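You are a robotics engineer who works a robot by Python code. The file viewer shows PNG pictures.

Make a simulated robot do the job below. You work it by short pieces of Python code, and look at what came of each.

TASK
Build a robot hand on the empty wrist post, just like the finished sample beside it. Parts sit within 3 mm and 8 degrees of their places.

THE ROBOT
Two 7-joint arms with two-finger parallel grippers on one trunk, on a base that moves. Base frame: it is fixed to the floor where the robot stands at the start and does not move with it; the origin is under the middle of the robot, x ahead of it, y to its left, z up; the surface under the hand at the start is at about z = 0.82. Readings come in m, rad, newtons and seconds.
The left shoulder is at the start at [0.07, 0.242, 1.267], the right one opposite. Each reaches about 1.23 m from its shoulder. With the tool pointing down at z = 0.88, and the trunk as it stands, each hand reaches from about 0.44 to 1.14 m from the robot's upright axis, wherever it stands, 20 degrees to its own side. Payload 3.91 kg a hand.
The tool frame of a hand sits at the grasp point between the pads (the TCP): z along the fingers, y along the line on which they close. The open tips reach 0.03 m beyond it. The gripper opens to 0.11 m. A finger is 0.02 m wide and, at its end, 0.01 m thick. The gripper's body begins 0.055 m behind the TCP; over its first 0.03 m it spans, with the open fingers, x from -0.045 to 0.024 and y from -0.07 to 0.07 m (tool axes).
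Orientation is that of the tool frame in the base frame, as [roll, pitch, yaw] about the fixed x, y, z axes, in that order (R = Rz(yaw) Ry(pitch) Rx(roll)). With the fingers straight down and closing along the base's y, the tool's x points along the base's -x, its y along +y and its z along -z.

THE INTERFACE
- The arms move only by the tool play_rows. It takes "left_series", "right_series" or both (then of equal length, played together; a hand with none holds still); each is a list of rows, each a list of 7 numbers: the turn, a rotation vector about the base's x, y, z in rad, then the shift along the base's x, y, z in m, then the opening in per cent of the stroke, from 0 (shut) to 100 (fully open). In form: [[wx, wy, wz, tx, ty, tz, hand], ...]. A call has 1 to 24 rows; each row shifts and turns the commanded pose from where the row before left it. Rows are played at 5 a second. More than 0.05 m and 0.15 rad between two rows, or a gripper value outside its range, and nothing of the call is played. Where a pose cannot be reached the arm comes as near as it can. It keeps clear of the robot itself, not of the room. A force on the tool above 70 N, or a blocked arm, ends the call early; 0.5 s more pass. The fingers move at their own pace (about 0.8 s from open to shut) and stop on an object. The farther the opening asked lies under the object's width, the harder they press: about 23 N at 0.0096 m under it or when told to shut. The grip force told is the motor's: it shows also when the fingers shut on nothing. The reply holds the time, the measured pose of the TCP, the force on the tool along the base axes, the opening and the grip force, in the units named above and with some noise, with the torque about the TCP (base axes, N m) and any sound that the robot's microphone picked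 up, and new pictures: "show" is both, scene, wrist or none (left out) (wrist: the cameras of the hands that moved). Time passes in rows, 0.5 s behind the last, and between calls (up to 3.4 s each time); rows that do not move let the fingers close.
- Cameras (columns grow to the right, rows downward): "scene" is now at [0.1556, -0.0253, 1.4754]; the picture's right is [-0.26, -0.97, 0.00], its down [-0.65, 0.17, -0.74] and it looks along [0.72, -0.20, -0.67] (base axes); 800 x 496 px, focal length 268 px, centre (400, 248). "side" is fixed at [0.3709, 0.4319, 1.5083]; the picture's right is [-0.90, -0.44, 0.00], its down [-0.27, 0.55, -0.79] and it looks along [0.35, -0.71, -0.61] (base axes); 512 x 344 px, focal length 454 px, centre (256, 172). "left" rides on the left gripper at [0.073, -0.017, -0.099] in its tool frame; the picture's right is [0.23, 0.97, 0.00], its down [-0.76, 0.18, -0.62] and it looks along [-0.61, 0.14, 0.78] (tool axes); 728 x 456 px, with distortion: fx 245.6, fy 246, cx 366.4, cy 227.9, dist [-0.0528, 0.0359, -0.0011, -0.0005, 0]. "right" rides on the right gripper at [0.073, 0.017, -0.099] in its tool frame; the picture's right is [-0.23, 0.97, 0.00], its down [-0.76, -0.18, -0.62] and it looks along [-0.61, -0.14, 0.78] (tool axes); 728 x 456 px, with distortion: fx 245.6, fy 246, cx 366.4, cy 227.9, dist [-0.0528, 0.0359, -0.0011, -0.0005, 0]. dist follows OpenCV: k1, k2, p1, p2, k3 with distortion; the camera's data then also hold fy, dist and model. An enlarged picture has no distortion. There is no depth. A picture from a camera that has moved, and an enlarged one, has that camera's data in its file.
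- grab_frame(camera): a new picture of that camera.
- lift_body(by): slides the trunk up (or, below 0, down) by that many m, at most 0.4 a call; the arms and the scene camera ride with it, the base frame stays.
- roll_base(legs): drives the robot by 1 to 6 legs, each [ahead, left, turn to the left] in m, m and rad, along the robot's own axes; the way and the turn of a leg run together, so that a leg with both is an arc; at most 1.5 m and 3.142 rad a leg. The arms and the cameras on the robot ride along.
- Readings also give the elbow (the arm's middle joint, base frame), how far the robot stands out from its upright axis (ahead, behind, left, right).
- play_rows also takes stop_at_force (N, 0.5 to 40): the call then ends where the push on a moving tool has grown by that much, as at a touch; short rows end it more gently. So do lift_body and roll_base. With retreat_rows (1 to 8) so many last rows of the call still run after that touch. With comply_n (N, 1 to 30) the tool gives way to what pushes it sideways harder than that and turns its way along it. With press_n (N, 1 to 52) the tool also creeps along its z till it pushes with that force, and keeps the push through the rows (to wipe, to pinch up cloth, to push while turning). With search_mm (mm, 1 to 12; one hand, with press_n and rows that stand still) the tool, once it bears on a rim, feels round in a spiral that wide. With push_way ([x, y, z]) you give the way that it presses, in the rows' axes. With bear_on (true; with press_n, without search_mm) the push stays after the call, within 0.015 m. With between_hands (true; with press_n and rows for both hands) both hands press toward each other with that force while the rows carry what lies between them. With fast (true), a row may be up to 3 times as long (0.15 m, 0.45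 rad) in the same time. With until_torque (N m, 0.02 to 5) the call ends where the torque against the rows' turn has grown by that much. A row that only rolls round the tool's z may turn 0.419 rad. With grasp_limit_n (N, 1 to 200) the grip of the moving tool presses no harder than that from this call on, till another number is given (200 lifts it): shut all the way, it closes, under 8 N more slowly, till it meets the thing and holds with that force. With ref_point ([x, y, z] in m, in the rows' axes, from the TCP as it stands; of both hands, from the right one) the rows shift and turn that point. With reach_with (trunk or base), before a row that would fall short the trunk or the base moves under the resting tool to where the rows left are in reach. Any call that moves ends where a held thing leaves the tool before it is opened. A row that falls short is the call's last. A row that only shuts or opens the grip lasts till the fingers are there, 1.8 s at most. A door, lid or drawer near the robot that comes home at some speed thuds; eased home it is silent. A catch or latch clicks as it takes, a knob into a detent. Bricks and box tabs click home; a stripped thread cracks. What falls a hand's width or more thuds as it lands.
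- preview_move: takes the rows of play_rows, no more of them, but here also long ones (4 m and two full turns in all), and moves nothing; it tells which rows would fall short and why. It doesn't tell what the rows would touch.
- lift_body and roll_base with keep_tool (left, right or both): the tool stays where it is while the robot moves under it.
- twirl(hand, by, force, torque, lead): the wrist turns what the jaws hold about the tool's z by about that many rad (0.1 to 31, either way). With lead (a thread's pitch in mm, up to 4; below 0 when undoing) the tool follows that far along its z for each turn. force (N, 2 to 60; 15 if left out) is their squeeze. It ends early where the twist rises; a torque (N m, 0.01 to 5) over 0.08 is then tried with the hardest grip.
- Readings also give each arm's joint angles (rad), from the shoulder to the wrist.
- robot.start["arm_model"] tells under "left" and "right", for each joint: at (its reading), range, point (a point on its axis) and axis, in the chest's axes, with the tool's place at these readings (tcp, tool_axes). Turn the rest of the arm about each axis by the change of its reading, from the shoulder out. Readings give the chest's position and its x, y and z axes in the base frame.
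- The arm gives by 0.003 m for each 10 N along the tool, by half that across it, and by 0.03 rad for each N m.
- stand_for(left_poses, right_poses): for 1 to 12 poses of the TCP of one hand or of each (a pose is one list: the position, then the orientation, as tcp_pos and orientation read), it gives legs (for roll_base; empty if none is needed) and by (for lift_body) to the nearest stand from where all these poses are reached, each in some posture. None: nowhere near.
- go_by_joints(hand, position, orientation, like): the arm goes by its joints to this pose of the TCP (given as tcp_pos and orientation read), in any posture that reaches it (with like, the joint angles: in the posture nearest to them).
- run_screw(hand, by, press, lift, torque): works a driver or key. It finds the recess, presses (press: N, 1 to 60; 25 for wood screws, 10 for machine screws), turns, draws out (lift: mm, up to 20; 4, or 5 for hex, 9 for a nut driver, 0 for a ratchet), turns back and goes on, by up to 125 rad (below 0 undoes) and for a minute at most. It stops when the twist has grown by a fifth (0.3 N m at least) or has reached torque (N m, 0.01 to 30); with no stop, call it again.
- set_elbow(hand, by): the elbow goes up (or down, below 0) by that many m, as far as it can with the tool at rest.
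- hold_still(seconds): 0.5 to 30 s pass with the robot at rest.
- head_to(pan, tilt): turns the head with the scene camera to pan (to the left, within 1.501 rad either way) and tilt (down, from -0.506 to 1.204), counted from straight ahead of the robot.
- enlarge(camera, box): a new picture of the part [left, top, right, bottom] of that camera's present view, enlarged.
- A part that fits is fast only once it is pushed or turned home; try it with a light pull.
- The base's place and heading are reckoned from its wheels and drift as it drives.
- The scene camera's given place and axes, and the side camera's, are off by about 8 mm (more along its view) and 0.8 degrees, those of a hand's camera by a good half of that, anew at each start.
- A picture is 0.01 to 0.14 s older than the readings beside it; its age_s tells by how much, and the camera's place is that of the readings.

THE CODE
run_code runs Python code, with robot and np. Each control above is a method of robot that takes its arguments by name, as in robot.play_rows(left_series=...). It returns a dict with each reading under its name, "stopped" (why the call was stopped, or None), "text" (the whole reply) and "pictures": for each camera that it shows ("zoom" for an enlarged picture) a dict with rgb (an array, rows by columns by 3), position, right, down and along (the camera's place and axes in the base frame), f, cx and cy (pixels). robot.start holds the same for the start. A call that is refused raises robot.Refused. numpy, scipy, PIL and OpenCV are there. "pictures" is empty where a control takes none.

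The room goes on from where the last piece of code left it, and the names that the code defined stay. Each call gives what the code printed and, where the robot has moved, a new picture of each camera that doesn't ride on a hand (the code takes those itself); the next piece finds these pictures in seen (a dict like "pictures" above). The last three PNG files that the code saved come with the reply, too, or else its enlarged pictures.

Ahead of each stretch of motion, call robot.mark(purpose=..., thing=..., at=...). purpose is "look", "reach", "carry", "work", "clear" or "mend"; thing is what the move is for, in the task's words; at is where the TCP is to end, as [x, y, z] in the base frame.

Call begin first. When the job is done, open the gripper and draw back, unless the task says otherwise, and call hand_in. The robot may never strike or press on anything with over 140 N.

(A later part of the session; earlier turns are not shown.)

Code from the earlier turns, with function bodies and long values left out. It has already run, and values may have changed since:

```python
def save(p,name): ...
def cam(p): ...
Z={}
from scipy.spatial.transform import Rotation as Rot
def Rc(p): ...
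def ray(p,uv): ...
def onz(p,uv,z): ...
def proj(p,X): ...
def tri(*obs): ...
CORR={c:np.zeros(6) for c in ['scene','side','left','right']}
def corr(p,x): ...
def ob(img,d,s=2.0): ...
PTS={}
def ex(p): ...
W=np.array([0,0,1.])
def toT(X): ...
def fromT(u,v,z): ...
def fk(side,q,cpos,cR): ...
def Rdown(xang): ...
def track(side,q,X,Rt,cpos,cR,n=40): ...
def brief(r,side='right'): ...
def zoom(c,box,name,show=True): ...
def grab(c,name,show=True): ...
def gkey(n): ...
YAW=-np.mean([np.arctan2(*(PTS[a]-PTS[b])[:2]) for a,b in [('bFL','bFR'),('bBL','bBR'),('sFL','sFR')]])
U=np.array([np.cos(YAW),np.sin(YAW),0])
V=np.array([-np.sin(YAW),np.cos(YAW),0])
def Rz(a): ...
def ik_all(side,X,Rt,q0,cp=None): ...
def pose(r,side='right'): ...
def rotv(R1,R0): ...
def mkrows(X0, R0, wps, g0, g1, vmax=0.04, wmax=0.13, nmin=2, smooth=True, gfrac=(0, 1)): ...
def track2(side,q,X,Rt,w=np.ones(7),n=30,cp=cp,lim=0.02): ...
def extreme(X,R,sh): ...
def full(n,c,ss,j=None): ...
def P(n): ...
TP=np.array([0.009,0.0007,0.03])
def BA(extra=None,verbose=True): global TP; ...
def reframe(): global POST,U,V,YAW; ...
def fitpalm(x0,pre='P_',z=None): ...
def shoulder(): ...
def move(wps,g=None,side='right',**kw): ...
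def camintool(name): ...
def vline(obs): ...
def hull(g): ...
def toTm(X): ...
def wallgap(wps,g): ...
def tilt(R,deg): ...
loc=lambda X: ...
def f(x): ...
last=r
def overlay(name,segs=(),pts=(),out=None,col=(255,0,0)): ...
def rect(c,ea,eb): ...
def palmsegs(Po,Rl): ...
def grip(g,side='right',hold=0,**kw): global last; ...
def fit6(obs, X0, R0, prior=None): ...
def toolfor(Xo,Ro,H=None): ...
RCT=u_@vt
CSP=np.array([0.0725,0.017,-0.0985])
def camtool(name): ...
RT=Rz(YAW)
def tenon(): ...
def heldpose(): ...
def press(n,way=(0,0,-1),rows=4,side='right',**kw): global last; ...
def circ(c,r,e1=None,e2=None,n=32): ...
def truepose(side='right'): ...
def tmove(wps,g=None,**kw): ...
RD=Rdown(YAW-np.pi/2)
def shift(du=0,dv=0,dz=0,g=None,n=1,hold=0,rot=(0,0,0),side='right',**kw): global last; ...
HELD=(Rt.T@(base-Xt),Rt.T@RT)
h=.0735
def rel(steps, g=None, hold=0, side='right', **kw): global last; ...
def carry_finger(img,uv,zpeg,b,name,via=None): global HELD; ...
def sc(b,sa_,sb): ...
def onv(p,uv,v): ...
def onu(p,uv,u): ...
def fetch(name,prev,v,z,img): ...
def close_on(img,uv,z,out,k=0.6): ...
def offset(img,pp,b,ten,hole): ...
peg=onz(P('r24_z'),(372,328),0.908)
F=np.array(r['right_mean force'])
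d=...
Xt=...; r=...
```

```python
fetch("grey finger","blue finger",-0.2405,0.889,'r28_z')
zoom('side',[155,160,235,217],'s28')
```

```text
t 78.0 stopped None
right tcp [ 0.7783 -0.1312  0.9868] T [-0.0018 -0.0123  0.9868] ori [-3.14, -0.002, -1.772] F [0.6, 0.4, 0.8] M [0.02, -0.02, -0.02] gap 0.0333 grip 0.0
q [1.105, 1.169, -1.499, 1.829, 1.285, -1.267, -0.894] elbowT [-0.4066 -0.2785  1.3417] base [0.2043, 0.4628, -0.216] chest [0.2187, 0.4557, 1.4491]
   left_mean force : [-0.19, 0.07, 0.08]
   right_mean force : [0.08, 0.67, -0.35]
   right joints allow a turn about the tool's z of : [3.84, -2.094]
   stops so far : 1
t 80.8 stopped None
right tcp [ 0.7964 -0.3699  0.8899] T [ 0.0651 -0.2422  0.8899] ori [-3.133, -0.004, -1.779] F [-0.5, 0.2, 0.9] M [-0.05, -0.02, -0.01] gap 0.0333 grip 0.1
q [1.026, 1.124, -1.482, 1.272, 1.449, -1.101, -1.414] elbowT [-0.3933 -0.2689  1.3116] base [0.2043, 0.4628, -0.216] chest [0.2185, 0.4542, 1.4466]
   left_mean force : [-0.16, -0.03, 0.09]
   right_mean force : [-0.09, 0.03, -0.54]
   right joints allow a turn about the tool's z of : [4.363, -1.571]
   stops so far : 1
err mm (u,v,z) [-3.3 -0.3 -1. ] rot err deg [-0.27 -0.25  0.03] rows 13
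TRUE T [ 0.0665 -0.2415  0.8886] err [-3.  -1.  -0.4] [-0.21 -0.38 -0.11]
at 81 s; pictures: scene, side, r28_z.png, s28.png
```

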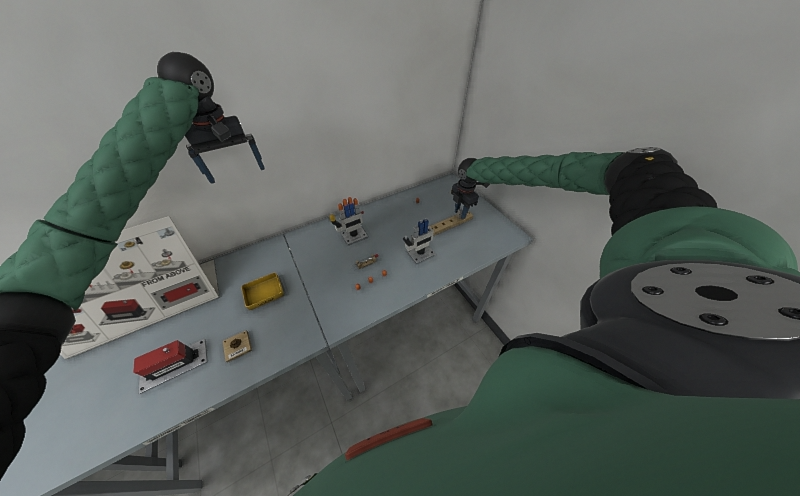

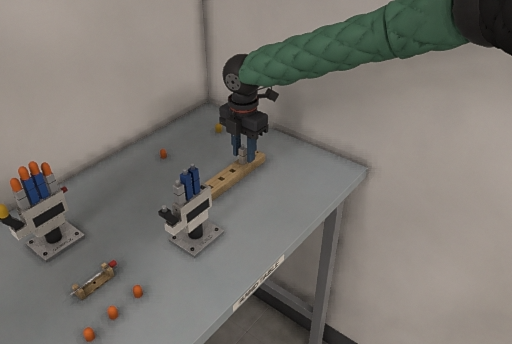

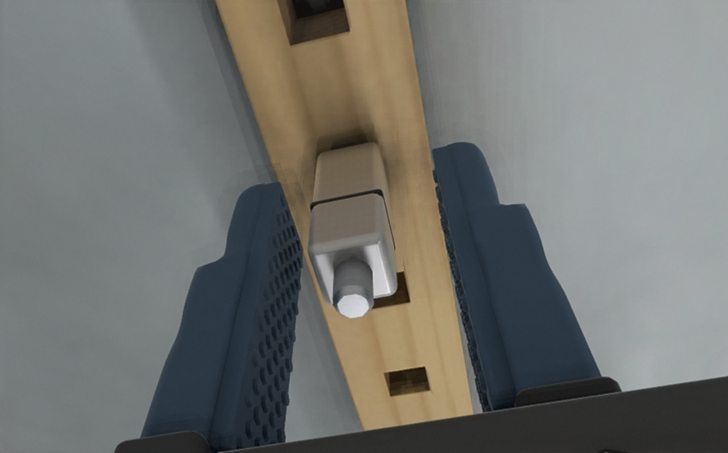

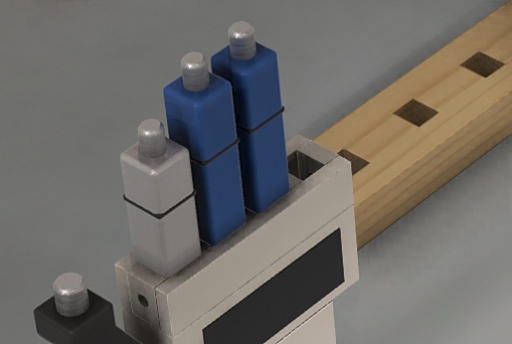

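```python
close_on('r28_z',(352,306),0.8938,'r29_z')
```

```text
[ 0.0697 -0.2391  0.8938] [ 0.0665 -0.2415  0.8886] 0.0032598932665238957 0.0023513652434420857
t 81.6 stopped None
right tcp [ 0.8006 -0.3696  0.8886] T [ 0.0692 -0.241   0.8886] ori [-3.135, -0.002, -1.779] F [-0.5, 0.3, 0.6] M [0.03, 0.0, -0.02] gap 0.0154 grip 22.5
q [1.028, 1.119, -1.48, 1.265, 1.45, -1.105, -1.417] elbowT [-0.3908 -0.2652  1.3137] base [0.2043, 0.4628, -0.216] chest [0.2186, 0.4542, 1.4466]
   left_mean force : [-0.16, -0.21, 0.01]
   right_mean force : [-0.33, -0.05, 0.31]
   right joints allow a turn about the tool's z of : [4.363, -1.571]
   stops so far : 1
moved mm [ 4.   1.2 -1.3]
F uvz -0.3125942883077853 -0.1169820965675911 0.31
at 82 s; pictures: scene, side, r29_z.png
```

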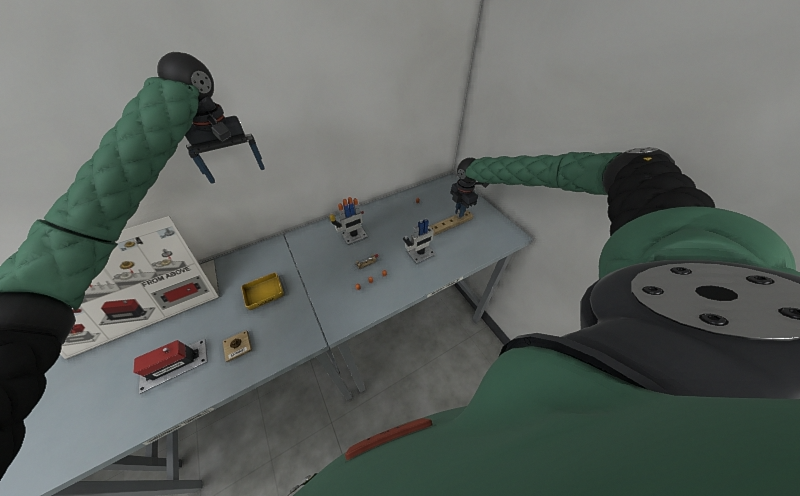

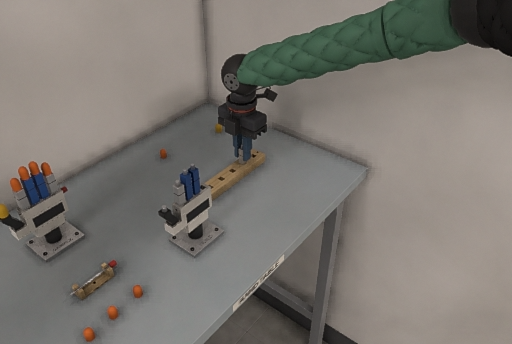

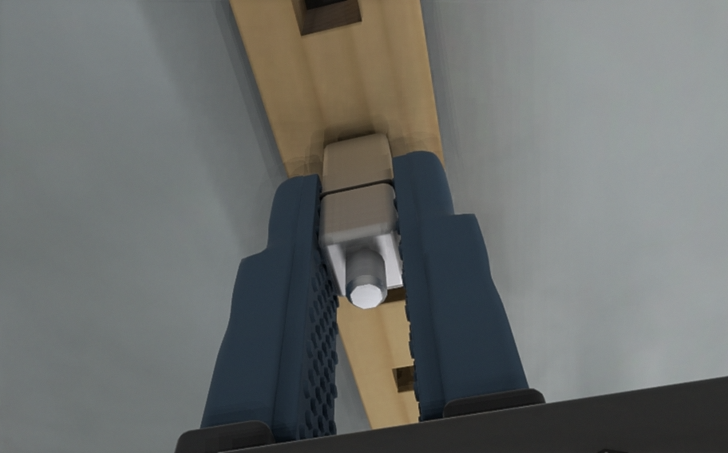

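```python
carry_finger('r29_z',(366,296),0.8938,-0.031,"grey finger",via=[fromT(0.05,-0.19,0.925),fromT(0.004,-0.08,0.966)])
zoom('right',[300,50,440,190],'r30_z'); zoom('side',[155,160,235,217],'s30')
```

```text
held [0.     0.0003 0.0477]
t 84.5 stopped None
right tcp [ 0.7766 -0.153   1.0104] T [ 0.001  -0.034   1.0104] ori [-3.135, -0.002, -1.779] F [0.3, 0.1, 0.1] M [0.01, 0.02, -0.03] gap 0.0154 grip 22.9
q [1.126, 1.206, -1.482, 1.834, 1.311, -1.288, -0.923] elbowT [-0.4162 -0.2861  1.3521] base [0.2043, 0.4628, -0.216] chest [0.2192, 0.4549, 1.4452]
   left_mean force : [-0.03, 0.15, 0.0]
   right_mean force : [0.18, 0.48, -0.3]
   right joints allow a turn about the tool's z of : [4.014, -2.094]
   stops so far : 1
err mm (u,v,z) [ 1.8 -1.7  4.3] rot err deg [0. 0. 0.] rows 13
TRUE T [ 0.0017 -0.0332  1.0075] err [ 2.2 -1.6  2.3] [ 0.02  0.05 -0.16]
at 84 s; pictures: scene, side, r30_z.png, s30.png
```

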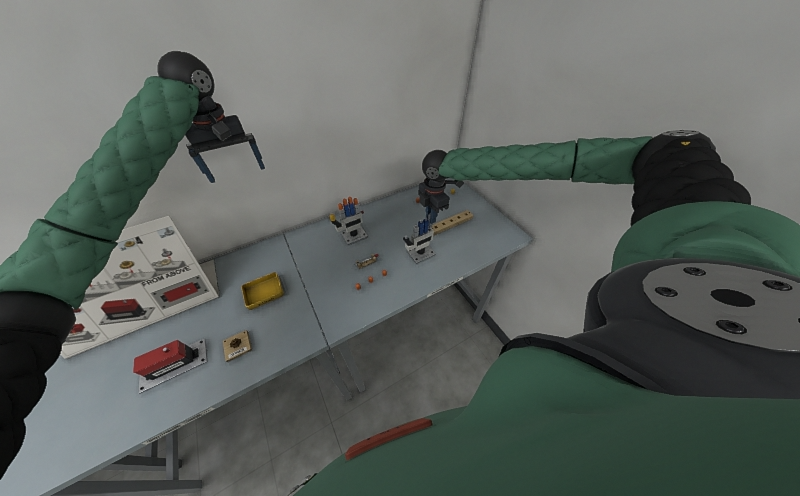

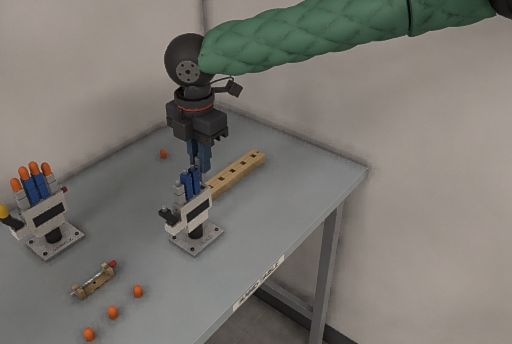

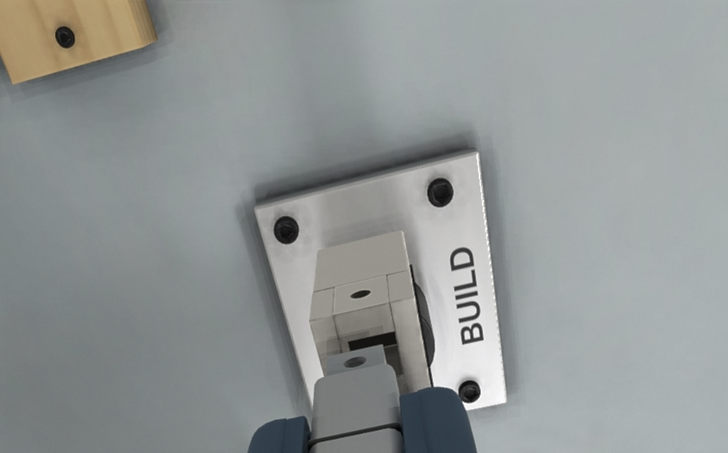

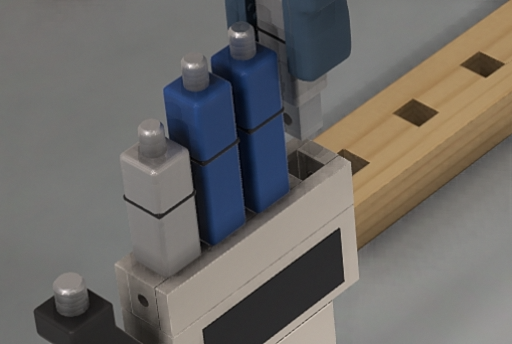

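```python
d=offset('r30_z',[((.012,-.042,h),(309,320)),((-.012,-.042,h),(414,296)),((-.012,-.042,.022),(403,230)),((.012,-.042,.022),(317,252)),(sc(-.03,1,-1),(339,343)),(sc(-.03,-1,-1),(395,331)),((0,-.042,.0645),(360,294))],-0.03,[(327,357),(382,345)],(354,362))
if np.hypot(d[0],d[1])<0.006:
    n=6; dz=(d[2]-0.002)/n
    r=rel([(0.85*d[0],0.85*d[1],dz*0.6),(0,0,dz*0.6)]+[(0,0,dz*0.96)]*(n-1),stop_at_force=6)
    Xt,Rt=truepose(); print('shoulder',toT(Xt+Rt@HELD[0]))
    zoom('right',[280,110,460,290],'r31_y'); zoom('side',[155,160,235,217],'s31')
```

```text
fit d mm [ 0.03  0.05 -0.19] deg [ 0.21 -0.06  0.04] sd [0.51 0.47 0.94] [0.28 0.28 0.5 ] res [-0.4  0.3  0.1  0.1 -0.1 -0.2 -0.1 -0.8  0.7  0.2 -0.3  0.2  0.2  0.2  0.   0.  -0.2  0.6 -0.2  0.1]
socket [ 0.     -0.0302  0.9322]
shoulder [ 0.0017 -0.0333  0.9598]
tenon [ 0.0025 -0.0329  0.9438] 0.012018159465166907 hole [ 0.0024 -0.0332  0.9508]
corr mm [ -2.4217   2.8615 -27.619 ]
t 86.6 stopped stopped in row 7 (right hand): the force on the tool changed by as much as was asked; the commanded pose now lies on the row's line, as far along as the tool got
right tcp [ 0.7757 -0.1472  0.9805] T [-0.0011 -0.0285  0.9805] ori [-3.135, -0.006, -1.78] F [-1.4, -1.5, 1.6] M [-0.05, 0.05, 0.01] gap 0.0154 grip 23.0
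q [1.091, 1.185, -1.489, 1.815, 1.285, -1.258, -0.915] elbowT [-0.4117 -0.2829  1.3415] base [0.2043, 0.4628, -0.216] chest [0.2196, 0.4549, 1.4451]
   right joints allow a turn about the tool's z of : [4.014, -2.094]
   stops so far : 1
   stopped in row 7 (right hand) : the force on the tool changed by as much as was asked; the commanded pose now lies on the row's line, as far along as the tool got
moved mm [ -2.1   5.5 -29.9] F uvz [-1.1 -1.8  1.6]
shoulder [-0.0014 -0.0297  0.9331]
at 87 s; pictures: scene, side, r31_y.png, s31.png
```

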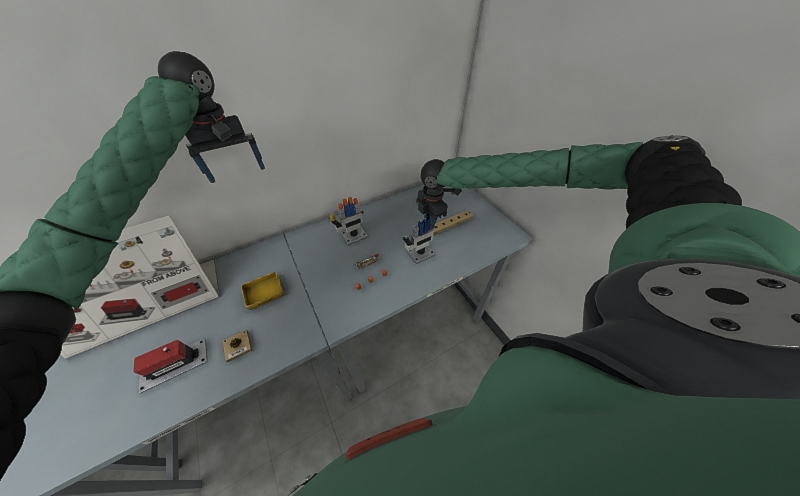

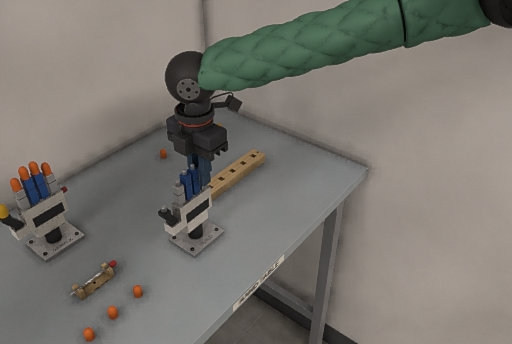

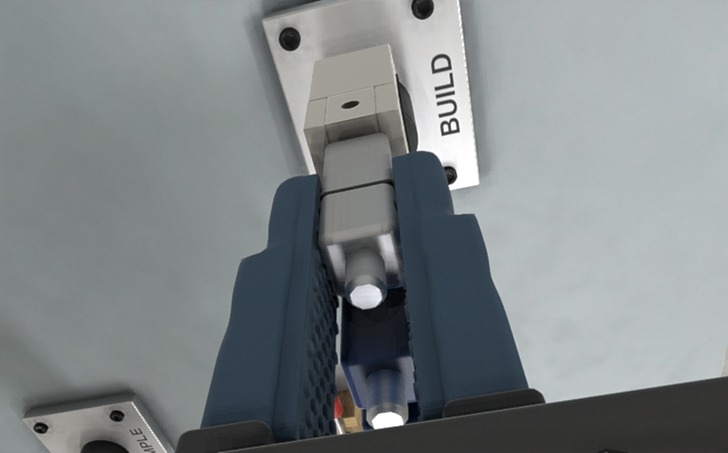

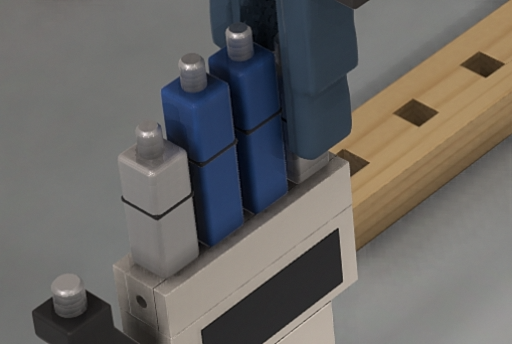

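```python
for k in ['ph','pt','ps','pinend','pTR','c1','c2','c3','c4','c5']: print(k,toT(PTS[k]))
RL=Rdown(YAW+np.pi/2)
Rpin=tilt(RL,25); print(RT.T@Rpin[:,2])
def dense_hull(g):
    pts=[]
    def box(lo,hi,s=0.006):
        ax=[np.linspace(a,b,max(2,int((b-a)/s)+1)) for a,b in zip(lo,hi)]
        G=np.array(np.meshgrid(*ax)).reshape(3,-1).T; m=np.any((np.isclose(G,lo))|(np.isclose(G,hi)),1); pts.append(G[m])
    box([-.024,-.056,-.105],[.024,.056,-.054]); box([-.045,-.02,-.1],[-.024,.02,-.055])
    for s_ in(-1,1):
        y=sorted([s_*g/2,s_*(g/2+.016)]); box([-.0095,y[0],-.054],[.0095,y[1],.029],0.004)
    D=np.random.RandomState(0).randn(400,3);D/=np.linalg.norm(D,axis=1)[:,None]
    pts.append(np.array([.078,.018,-.105])+.026*D); pts.append(np.array([0,0,-.19])+.056*D)
    a=np.linspace(0,2*np.pi,40)
    for z in(-.105,-.12,-.135,-.15): pts.append(np.c_[.043*np.cos(a),.043*np.sin(a),np.full(40,z)])
    return np.concatenate(pts)
BOXES={'palm':([-.012,-.042,.859],[.012,.066,.9325]),'thumb':([-.0095,.046,.9],[.0095,.079,.951]),'f_gl':([-.008,.022,.93],[.008,.038,.987]),'f_b':([-.008,-.018,.93],[.008,.018,1.001]),'f_gr':([-.008,-.038,.93],[.008,-.022,.987]),
 'sample':([.205,.133,.82],[.235,.275,1.015]),'rack':([.05,-.305,.82],[.09,-.095,.842]),'plate':([-.04,-.045,.82],[.035,.045,.83])}
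def clear(wps,g,n=12,skip=()):
    H=dense_hull(g); out={}
    for (a,Ra),(b,Rb) in zip(wps[:-1],wps[1:]):
        for t in np.linspace(0,1,n):
            R=Rot.from_rotvec(t*rotv(Rb,Ra)).as_matrix()@Ra; Q=toTm(a+t*(b-a)+H@R.T)
            for k,(lo,hi) in BOXES.items():
                if k in skip: continue
                out[k]=min(out.get(k,9),np.linalg.norm(np.maximum(0,np.maximum(np.array(lo)-Q,Q-np.array(hi))),axis=1).min())
            out['table']=min(out.get('table',9),Q[:,2].min()-0.819); out['wall']=min(out.get('wall',9),Q[:,1].min()+0.447); out['back']=min(out.get('back',9),0.372-Q[:,0].max())
    return {k:round(float(v)*1000) for k,v in out.items()}
# pad's leading corner sits 2 mm behind the head's inner face and 3 mm below the pin's axis
hf=PTS['ph']+0.0063*V
Xg=hf-0.002*V-0.003*W-Rpin@np.array([0.0095,0,0.029]); Xpre=Xg+0.045*W-0.005*V
print(toT(Xg),clear([(Xpre+0.06*W,Rpin),(Xpre,Rpin),(Xg,Rpin)],0.028))
Xend=Xg+fromT(0,-0.042,0.9235)-hf
print(toT(Xend),clear([(Xend-0.1*V,Rpin),(Xend,Rpin)],0.011))
```

```text
ph [0.06   0.1639 0.8377]
pt [0.0591 0.2575 0.8382]
ps [0.0604 0.2082 0.8244]
pinend [0.22   0.1359 0.9238]
pTR [0.208  0.1483 0.9331]
c1 [-0.0274  0.2809  0.8285]
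c2 [-0.0234  0.2296  0.8285]
c3 [-0.0223  0.1729  0.8287]
c4 [ 0.2675 -0.1544  0.8297]
c5 [ 0.2384 -0.3363  0.8302]
[ 0.      0.4226 -0.9063]
[0.06   0.1473 0.857 ] {'palm': 18, 'thumb': 1, 'f_gl': 17, 'f_b': 23, 'f_gr': 56, 'sample': 89, 'rack': 181, 'plate': 70, 'table': 8, 'wall': 454, 'back': 256}
[ 0.     -0.0649  0.9428] {'palm': 2, 'thumb': 90, 'f_gl': 67, 'f_b': 28, 'f_gr': 10, 'sample': 234, 'rack': 76, 'plate': 84, 'table': 93, 'wall': 146, 'back': 316}
at 87 s; pictures: none, as the robot has not moved
```

```python
for th in (0,8,12,15,18):
    Rpin=tilt(RL,th)
    Xg=hf-0.002*V-0.004*W-Rpin@np.array([0.0095,0,0.029]); Xpre=Xg+0.045*W
    Xend=Xg+fromT(0,-0.042,0.9235)-hf
    print(th,toT(Xg),clear([(Xpre+0.06*W,Rpin),(Xpre,Rpin),(Xg,Rpin)],0.028)); print('   ',clear([(Xend-0.1*V,Rpin),(Xend,Rpin)],0.011))
    Xs=Xend-0.092*V; q=dict(Z['r9']); Rcam=Rpin@RCT; q['position']=Xs+Rpin@CSP; q['right'],q['down'],q['along']=Rcam.T; q=corr(q,CORR['right'])
    print('   ',proj(q,np.array([fromT(0,-.047,.9235),fromT(0,-.07,.9235),fromT(0,-.042,.881),fromT(.026,-.036,.829),fromT(-.026,-.036,.829)])).round(0).tolist())
```

```text
0 [0.06   0.1587 0.8627] {'palm': 55, 'thumb': 46, 'f_gl': 82, 'f_b': 101, 'f_gr': 139, 'sample': 89, 'rack': 222, 'plate': 104, 'table': 15, 'wall': 550, 'back': 256}
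    {'palm': 2, 'thumb': 80, 'f_gl': 42, 'f_b': 12, 'f_gr': 6, 'sample': 194, 'rack': 83, 'plate': 90, 'table': 101, 'wall': 238, 'back': 316}
    [[304.0, -70.0], [328.0, 27.0], [319.0, -56.0], [371.0, -62.0], [288.0, -32.0]]
8 [0.06   0.1548 0.8611] {'palm': 43, 'thumb': 35, 'f_gl': 65, 'f_b': 75, 'f_gr': 115, 'sample': 89, 'rack': 209, 'plate': 98, 'table': 12, 'wall': 520, 'back': 256}
    {'palm': 2, 'thumb': 90, 'f_gl': 52, 'f_b': 23, 'f_gr': 8, 'sample': 206, 'rack': 80, 'plate': 88, 'table': 98, 'wall': 208, 'back': 316}
    [[311.0, -57.0], [331.0, 27.0], [327.0, -28.0], [375.0, -23.0], [301.0, 2.0]]
12 [0.06   0.1529 0.8601] {'palm': 38, 'thumb': 29, 'f_gl': 53, 'f_b': 62, 'f_gr': 101, 'sample': 89, 'rack': 202, 'plate': 91, 'table': 11, 'wall': 505, 'back': 256}
    {'palm': 2, 'thumb': 90, 'f_gl': 58, 'f_b': 28, 'f_gr': 8, 'sample': 212, 'rack': 79, 'plate': 87, 'table': 97, 'wall': 192, 'back': 316}
    [[315.0, -48.0], [332.0, 29.0], [331.0, -15.0], [377.0, -6.0], [307.0, 16.0]]
15 [0.06   0.1515 0.8593] {'palm': 34, 'thumb': 22, 'f_gl': 44, 'f_b': 52, 'f_gr': 90, 'sample': 89, 'rack': 198, 'plate': 86, 'table': 10, 'wall': 494, 'back': 256}
    {'palm': 2, 'thumb': 90, 'f_gl': 62, 'f_b': 28, 'f_gr': 9, 'sample': 217, 'rack': 78, 'plate': 86, 'table': 96, 'wall': 181, 'back': 316}
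    [[318.0, -41.0], [334.0, 31.0], [334.0, -6.0], [378.0, 6.0], [311.0, 27.0]]
18 [0.06   0.1502 0.8584] {'palm': 31, 'thumb': 16, 'f_gl': 36, 'f_b': 42, 'f_gr': 79, 'sample': 89, 'rack': 193, 'plate': 81, 'table': 9, 'wall': 483, 'back': 256}
    {'palm': 2, 'thumb': 90, 'f_gl': 67, 'f_b': 28, 'f_gr': 9, 'sample': 222, 'rack': 77, 'plate': 85, 'table': 95, 'wall': 171, 'back': 316}
    [[320.0, -35.0], [335.0, 33.0], [336.0, 3.0], [380.0, 17.0], [314.0, 37.0]]
at 87 s; pictures: none, as the robot has not moved
```

```python
Rpin=tilt(RL,17)
Xg=hf-0.0015*V-0.004*W-Rpin@np.array([0.0095,0,0.029]); Xpre=Xg+0.028*W
robot.mark(purpose="clear",thing="grey finger",at=(pose(last)[0]+0.07*W).tolist())
grip(0.030)
Xt,Rt=truepose()
w=[(Xt+0.06*W-0.004*V,RD),(fromT(0.015,-0.015,1.065),Rz(-0.35)@RD),(fromT(0.07,0.09,1.06),Rz(-1.9)@RD),(fromT(0.075,0.15,1.0),Rz(-2.9)@tilt(RD,6)),(Xpre+0.05*W+0.005*V+0.004*U,tilt(RL,14)),(Xpre,Rpin)]
print(clear([(Xt,Rt)]+w,0.030)); print(clear(w[1:],0.030))
X,R=pose(last); rows=mkrows(X,R,[(a-Xt+X,R@Rt.T@b) for a,b in w],0.030,0.028,0.04,0.145); print(len(rows))
print(robot.preview_move(right_series=rows[:24])['text'])
```

```text
t 87.3 stopped None
right tcp [ 0.7759 -0.1467  0.9805] T [-0.001  -0.028   0.9805] ori [-3.135, -0.004, -1.78] F [-0.2, 0.4, -0.4] M [-0.01, 0.0, 0.0] gap 0.0305 grip 0.1
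q [1.091, 1.185, -1.487, 1.813, 1.288, -1.258, -0.916] elbowT [-0.4117 -0.2829  1.3415] base [0.2043, 0.4628, -0.216] chest [0.2196, 0.4552, 1.4452]
   left_mean force : [-0.19, -0.25, 0.03]
   right_mean force : [0.09, 0.46, -0.08]
   right joints allow a turn about the tool's z of : [4.014, -2.094]
   stops so far : 1
{'palm': 19, 'thumb': 26, 'f_gl': 42, 'f_b': 6, 'f_gr': 6, 'sample': 75, 'rack': 125, 'plate': 107, 'table': 37, 'wall': 310, 'back': 234}
{'palm': 36, 'thumb': 26, 'f_gl': 47, 'f_b': 34, 'f_gr': 49, 'sample': 75, 'rack': 203, 'plate': 107, 'table': 37, 'wall': 339, 'back': 234}
26
every row is in reach
at 87 s; pictures: scene, side
```

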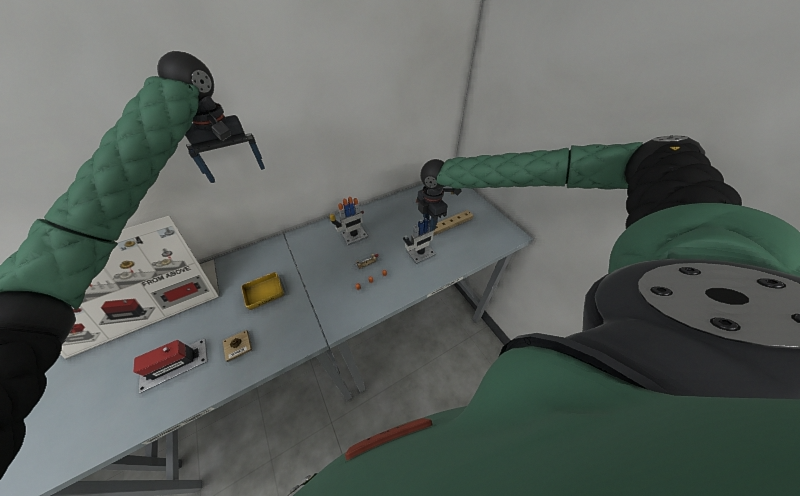

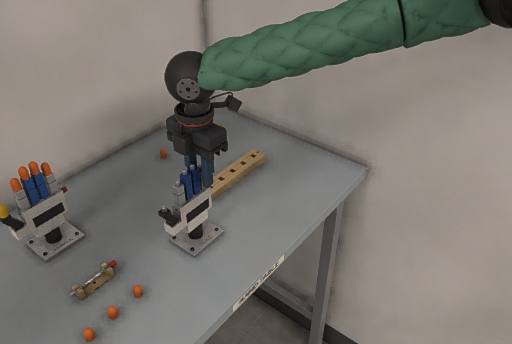

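```python
robot.mark(purpose="reach",thing="pin",at=Xg.tolist())
r=tmove(w[:4],g=0.028,vmax=0.04,wmax=0.145)
if r['stopped'] is None:
    tmove(w[4:],vmax=0.03,wmax=0.1,hold=2)
grab('right','r32'); zoom('right',[270,0,450,240],'r32_z'); zoom('side',[60,235,150,310],'s32')
```

```text
t 92.3 stopped None
right tcp [0.886  0.0124 1.0004] T [0.0739 0.1504 1.0004] ori [-3.14, -0.097, 1.601] F [0.8, -0.9, -0.5] M [-0.02, 0.01, -0.02] gap 0.0281 grip 0.1
q [1.019, 0.894, -1.29, 1.735, 1.286, -1.412, 2.121] elbowT [-0.3055 -0.1961  1.2634] base [0.2043, 0.4628, -0.216] chest [0.2189, 0.4574, 1.444]
   right joints allow a turn about the tool's z of : [0.873, -5.061]
   stops so far : 1
err mm (u,v,z) [-1.  -0.5  0.7] rot err deg [-0.34  0.39 -0.26] rows 23
TRUE T [0.0753 0.1508 0.9981] err [ 0.3  0.8 -1.9] [-0.26 -0.15 -0.36]
t 94.0 stopped None
right tcp [0.8712 0.0153 0.889 ] T [0.0589 0.1502 0.889 ] ori [-3.141, -0.296, 1.366] F [-0.1, 0.7, -0.5] M [0.01, 0.0, 0.0] gap 0.0281 grip 0.1
q [0.84, 0.883, -1.241, 1.628, 1.342, -1.157, 2.197] elbowT [-0.3391 -0.192   1.2109] base [0.2043, 0.4628, -0.216] chest [0.2202, 0.4566, 1.4452]
   left_mean force : [0.31, -0.42, 0.05]
   right_mean force : [-0.34, -0.11, -0.41]
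   right joints allow a turn about the tool's z of : [0.873, -5.061]
   stops so far : 1
err mm (u,v,z) [ 0.2 -0.6 -0. ] rot err deg [ 0.12 -0.13  0.02] rows 8
TRUE T [0.0597 0.153  0.887 ] err [-0.4  1.8  0.3] [0.01 0.02 0.27]
at 94 s; pictures: scene, side, r32.png, r32_z.png, s32.png
```

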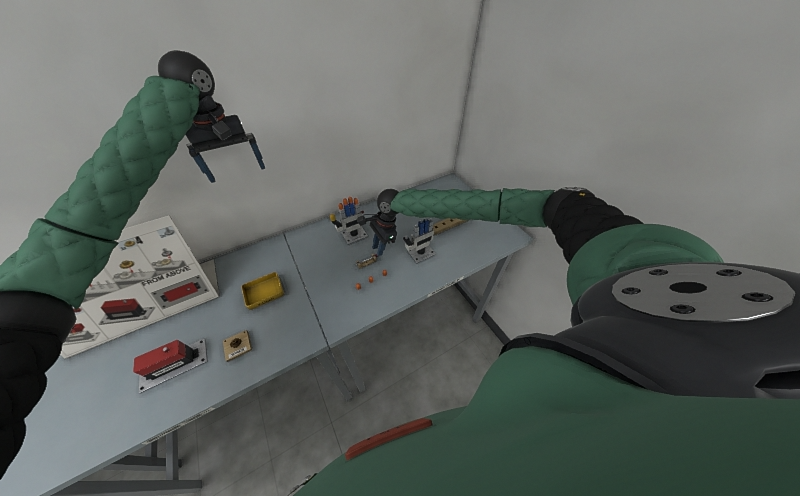

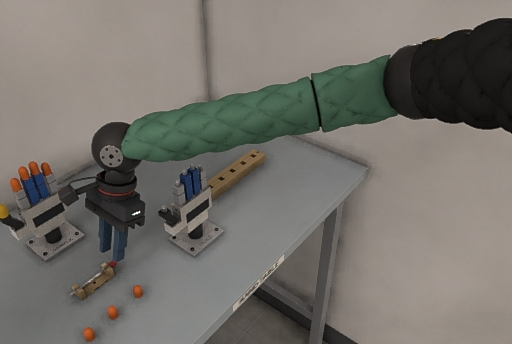

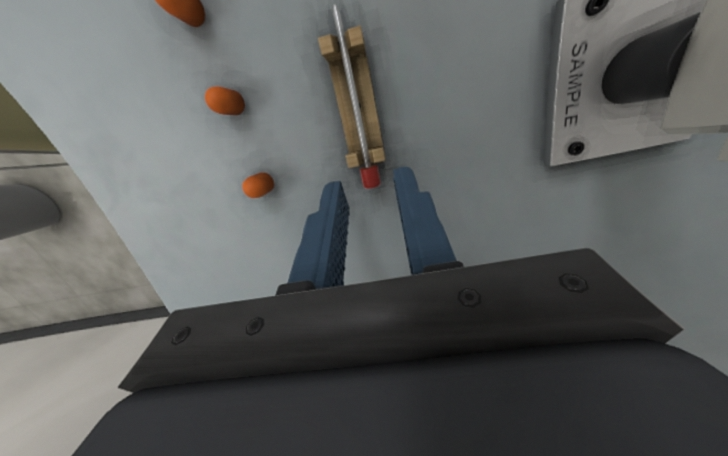

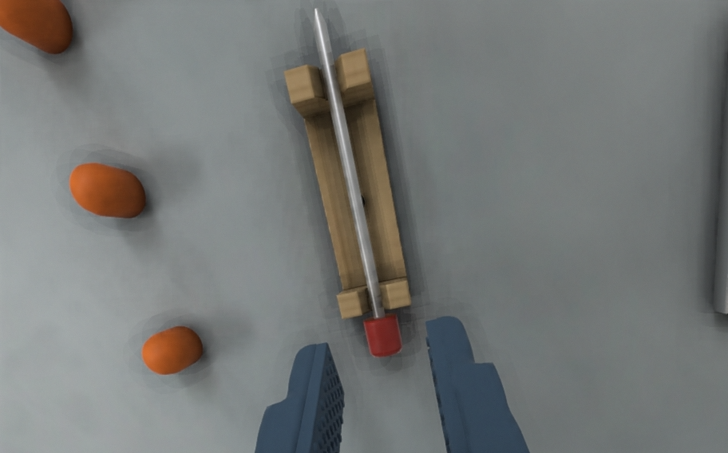

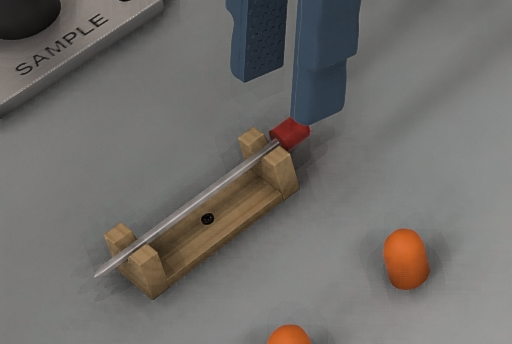

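```python
zoom('right',[320,130,430,210],'r32_h'); zoom('right',[290,0,400,80],'r32_t'); zoom('right',[535,0,728,175],'r32_s')
```

```text
at 94 s; pictures: r32_h.png, r32_t.png, r32_s.png
```

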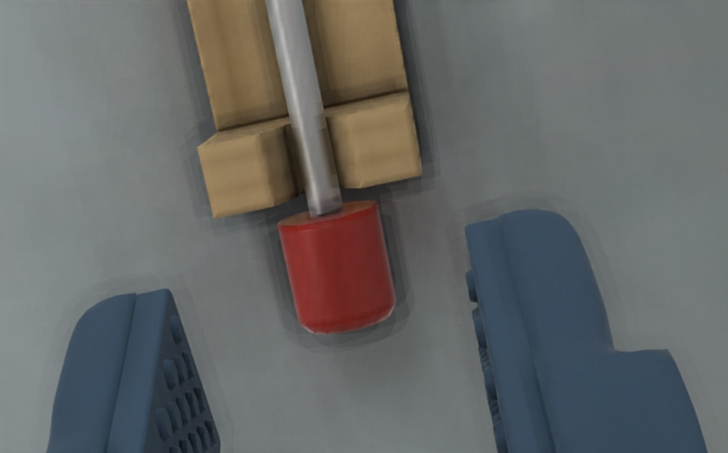

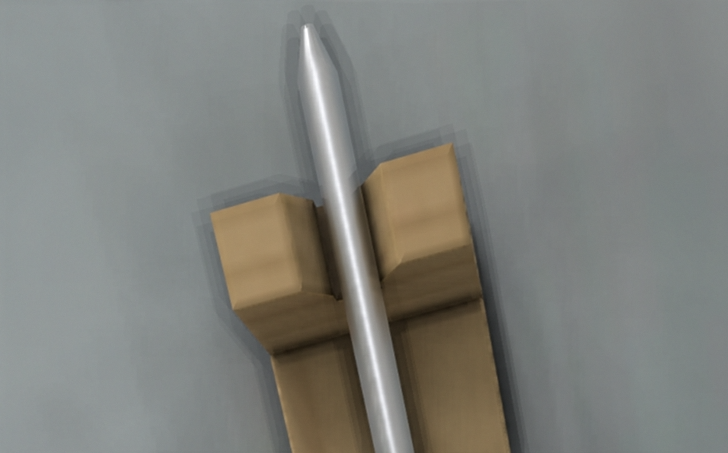

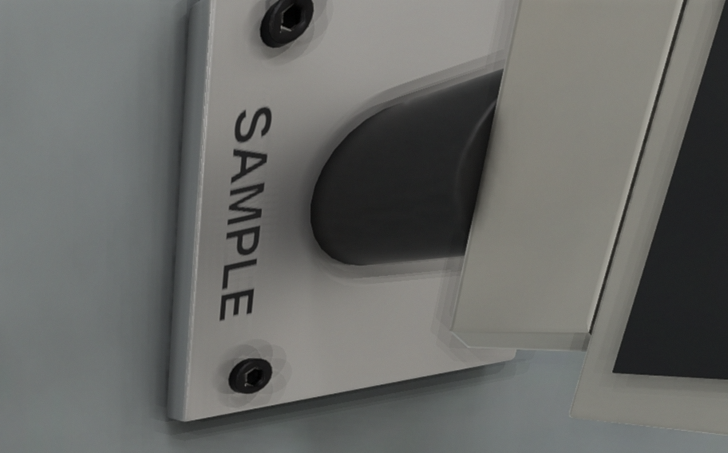

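```python
Xt,Rt=truepose()
print('check',toT(onz(P('r32_s'),(254,376),0.829)),toT(PTS['sFR']),toT(onz(P('r32_s'),(292,15),0.829)),toT(PTS['sFL']))
zp=0.838
tip=onz(P('r32_t'),(307,25),zp); hl=onz(P('r32_h'),(278,224),zp); hr=onz(P('r32_h'),(378,203),zp); el=onz(P('r32_h'),(300,327),zp); er=onz(P('r32_h'),(397,307),zp)
hf=(hl+hr)/2; print('tip',toT(tip),'face',toT(hf),'dia',np.linalg.norm(hl-hr),'end',toT((el+er)/2),'len',np.linalg.norm(tip-hf))
print('shaft dia',np.linalg.norm(onz(P('r32_h'),(266,5),zp)-onz(P('r32_h'),(301,-2),zp)))
print('upright edge',toT(onz(P('r32_h'),(214,218),0.8435)),toT(onz(P('r32_h'),(422,176),0.8435)))
print('tri tip',toT(tri((P('r32_t'),(307,25)),(P('s32'),(95,277)))[0]),'tri face',toT(tri((P('r32_h'),(328,213)),(P('s32'),(279,142)))[0]))
for sy,uv in [(-1,(168,289)),(1,(465,225))]: print(proj(P('r32_h'),Xt+Rt@np.array([TP[0],sy*(0.0281/2+TP[1]),TP[2]])),uv)
print('corner now',toT(Xt+Rt@np.array([0.0095,0,0.029])))
print('side check corner',proj(P('s32'),Xt+Rt@np.array([0.0095,-0.014,0.029])),proj(P('s32'),Xt+Rt@np.array([0.0095,0.014,0.029])),proj(P('s32'),Xt+Rt@np.array([-0.0095,0.014,0.029])))
for k,uv in dict(c3=(172,350),c2=(108,190)).items(): print(k,toT(onz(P('r32_z'),uv,0.8287)),toT(PTS[k]))
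```

```text
check [0.1927 0.155  0.829 ] [0.1937 0.1544 0.8289] [0.1926 0.2271 0.829 ] [0.1938 0.2264 0.829 ]
tip [0.0596 0.2569 0.838 ] face [0.0597 0.1709 0.838 ] dia 0.011731086613226811 end [0.0596 0.1587 0.838 ] len 0.08600963433675231
shaft dia 0.0038830151499908336
upright edge [0.0476 0.1738 0.8435] [0.0711 0.1736 0.8435]
tri tip [0.0596 0.2574 0.8371] tri face [0.0596 0.1706 0.8371]
[[171.9972 286.0411]] (168, 289)
[[460.939  225.7012]] (465, 225)
corner now [0.0596 0.1705 0.8621]
side check corner [[288.1535 117.7088]] [[245.2102  85.6173]] [[283.8734  69.1276]]
c3 [-0.0224  0.1737  0.8287] [-0.0223  0.1729  0.8287]
c2 [-0.0235  0.2302  0.8287] [-0.0234  0.2296  0.8285]
at 94 s; pictures: none, as the robot has not moved
```

```python
r=rel([(0,-0.0012,-0.006),(0,0,-0.009),(0,0,-0.009),(0,0,-0.0045)],hold=2)
Xt,Rt=truepose(); print('corner now',toT(Xt+Rt@np.array([0.0095,0,0.029])))
zoom('right',[320,150,430,230],'r33_h'); zoom('side',[60,235,150,310],'s33')
```

```text
t 95.4 stopped None
right tcp [0.871  0.0132 0.8605] T [0.0591 0.1481 0.8605] ori [-3.141, -0.296, 1.366] F [-0.2, 0.2, 0.3] M [-0.01, -0.01, -0.01] gap 0.0281 grip 0.1
q [0.827, 0.867, -1.264, 1.588, 1.339, -1.121, 2.173] elbowT [-0.3385 -0.1841  1.1993] base [0.2043, 0.4628, -0.216] chest [0.2201, 0.4568, 1.4448]
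   left_mean force : [-0.21, 0.02, 0.06]
   right_mean force : [-0.11, 0.13, -0.15]
   right joints allow a turn about the tool's z of : [0.873, -5.061]
   stops so far : 1
moved mm [  0.2  -2.1 -28.5] F uvz [-0.2  0.2  0.3]
corner now [0.0594 0.1681 0.8354]
at 95 s; pictures: scene, side, r33_h.png, s33.png
```

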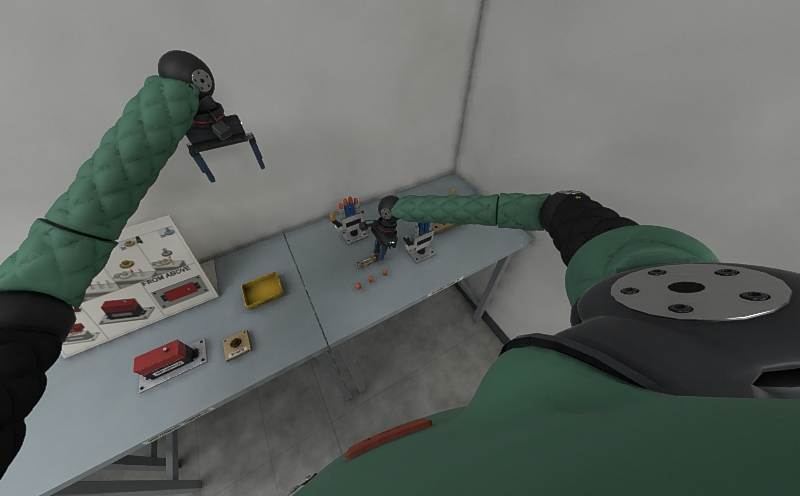

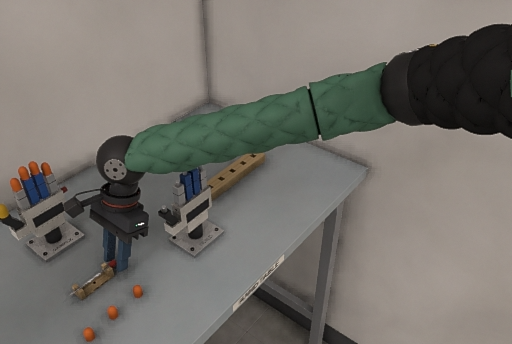

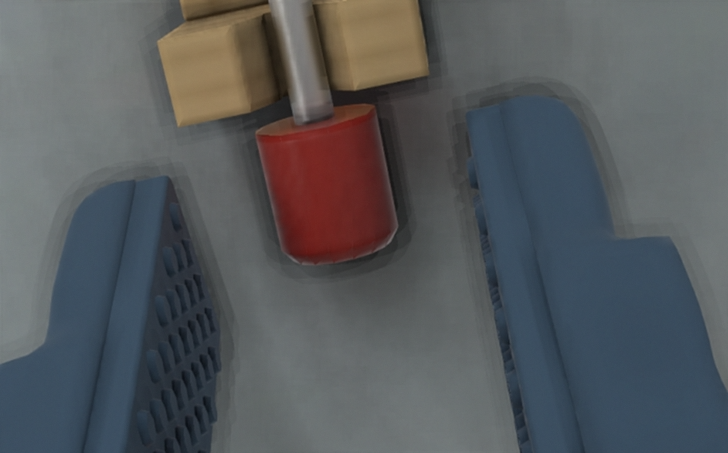

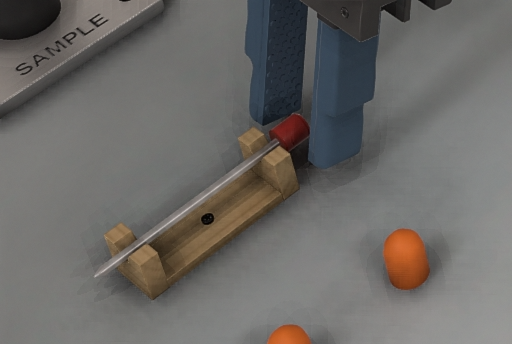

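```python
hl=onz(P('r33_h'),(256,133),0.8375); hr=onz(P('r33_h'),(376,106),0.8375); hf=(hl+hr)/2; print('face',toT(hf),np.linalg.norm(hl-hr))
du=float((hf-(Xt+Rt@np.array([0,0,0.026])))@U); print('du',du)
r=rel([(0.7*du,0.0008,-0.002)],g=0.020)
r=grip(0.0,hold=2)
Xt,Rt=truepose(); print('corner now',toT(Xt+Rt@np.array([0.0095,0,0.029])))
zoom('right',[320,150,430,230],'r34_h'); zoom('side',[60,235,150,310],'s34'); zoom('right',[270,0,450,240],'r34_z')
```

```text
face [0.0602 0.1705 0.8375] 0.01186723399439719
du 0.0006824366962894351
t 96.1 stopped None
right tcp [0.8717 0.0152 0.8584] T [0.0594 0.1502 0.8584] ori [-3.141, -0.296, 1.366] F [-0.3, 1.0, -0.4] M [0.01, 0.01, -0.04] gap 0.0203 grip 0.1
q [0.826, 0.866, -1.264, 1.585, 1.339, -1.119, 2.173] elbowT [-0.3364 -0.1836  1.1991] base [0.2043, 0.4628, -0.216] chest [0.2203, 0.4568, 1.4449]
   right joints allow a turn about the tool's z of : [0.873, -5.061]
   stops so far : 1
moved mm [ 0.3  2.1 -2.1] F uvz [-0.5  0.9 -0.4]
t 97.1 stopped None
right tcp [0.8718 0.0147 0.8586] T [0.0596 0.1497 0.8586] ori [-3.139, -0.298, 1.368] F [-0.7, 1.1, 0.1] M [-0.03, 0.0, 0.01] gap 0.0107 grip 23.6
q [0.826, 0.866, -1.262, 1.585, 1.34, -1.119, 2.171] elbowT [-0.338  -0.1846  1.199 ] base [0.2043, 0.4628, -0.216] chest [0.2203, 0.4568, 1.4448]
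   left_mean force : [-0.02, 0.05, -0.09]
   right_mean force : [0.23, -0.05, 0.29]
   right joints allow a turn about the tool's z of : [0.873, -5.061]
   stops so far : 1
corner now [0.0607 0.1683 0.8326]
at 97 s; pictures: scene, side, r34_h.png, s34.png, r34_z.png
```

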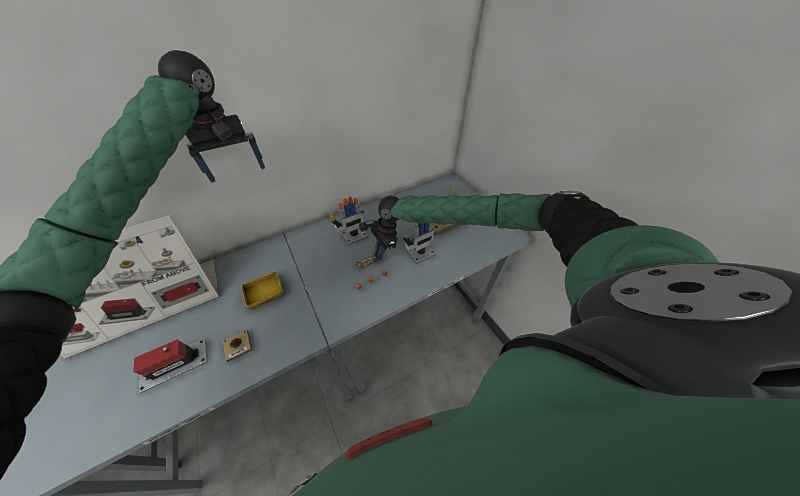

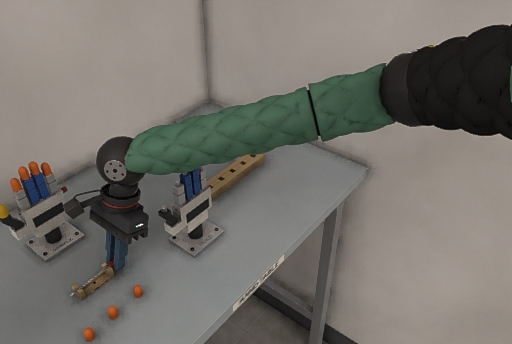

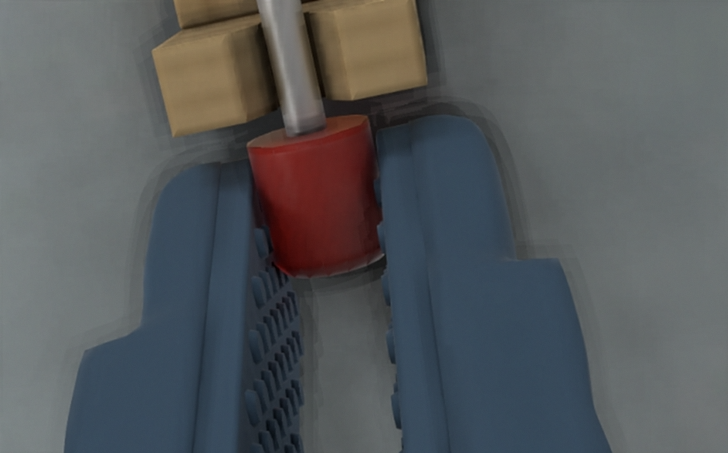

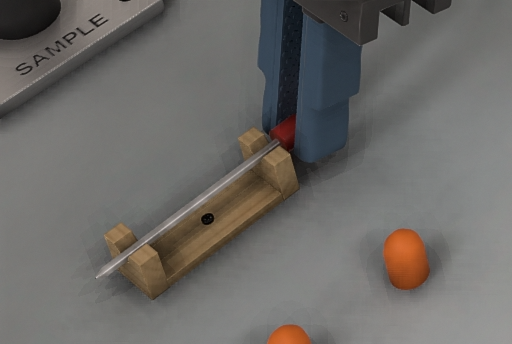

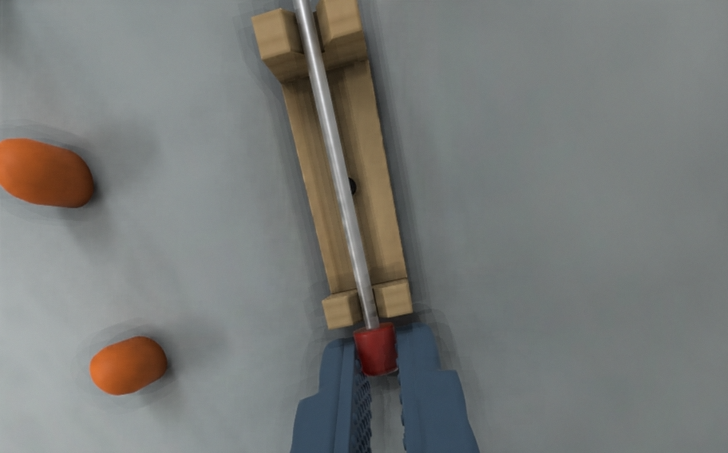

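```python
Xt,Rt=truepose()
hl=onz(P('r34_h'),(247,147),0.8375); hr=onz(P('r34_h'),(369,118),0.8375); hf=(hl+hr)/2; print(toT(hf))
HELD=(Rt.T@(hf-Xt),Rt.T@RT); print(HELD[0])
ZH=0.9235
w=[toolfor(x,RT) for x in [hf+0.03*W,fromT(0.085,0.15,0.915),fromT(0.088,0.10,0.93),fromT(0.088,-0.10,0.93),fromT(0.06,-0.155,0.928),fromT(0.012,-0.155,ZH),fromT(0,-0.142,ZH)]]
print(clear([(Xt,Rt)]+w,0.011))
robot.mark(purpose="carry",thing="pin to the palm's cross hole",at=w[-1][0].tolist())
tmove(w,vmax=0.03,hold=2)
zoom('right',[270,0,450,240],'r35_z'); zoom('right',[280,0,410,85],'r35_t'); zoom('side',[185,150,265,207],'s35')
```

```text
[0.0608 0.1701 0.8375]
[0.0127 0.     0.0248]
{'palm': 32, 'thumb': 18, 'f_gl': 25, 'f_b': 24, 'f_gr': 25, 'sample': 64, 'rack': 72, 'plate': 82, 'table': 8, 'wall': 161, 'back': 228}
t 101.4 stopped None
right tcp [ 0.7479 -0.281   0.9444] T [-0.0007 -0.1652  0.9444] ori [3.137, -0.297, 1.371] F [0.1, 0.2, -0.2] M [0.02, -0.04, -0.02] gap 0.0107 grip 23.0
q [0.78, 1.253, -1.155, 1.531, 1.655, -1.154, 1.7] elbowT [-0.4745 -0.2981  1.3118] base [0.2043, 0.4628, -0.216] chest [0.2181, 0.4548, 1.4461]
   left_mean force : [-0.03, -0.33, -0.34]
   right_mean force : [-0.13, 0.51, -0.19]
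   right joints allow a turn about the tool's z of : [1.222, -4.538]
   stops so far : 1
err mm (u,v,z) [ 0.5 -2.8 -0.2] rot err deg [-0.13 -0.37  0.05] rows 19
TRUE T [ 0.0003 -0.1624  0.9428] err [ 0.3 -1.  -0.7] [-0.13 -0.25 -0.02]
at 101 s; pictures: scene, side, r35_z.png, r35_t.png, s35.png
```

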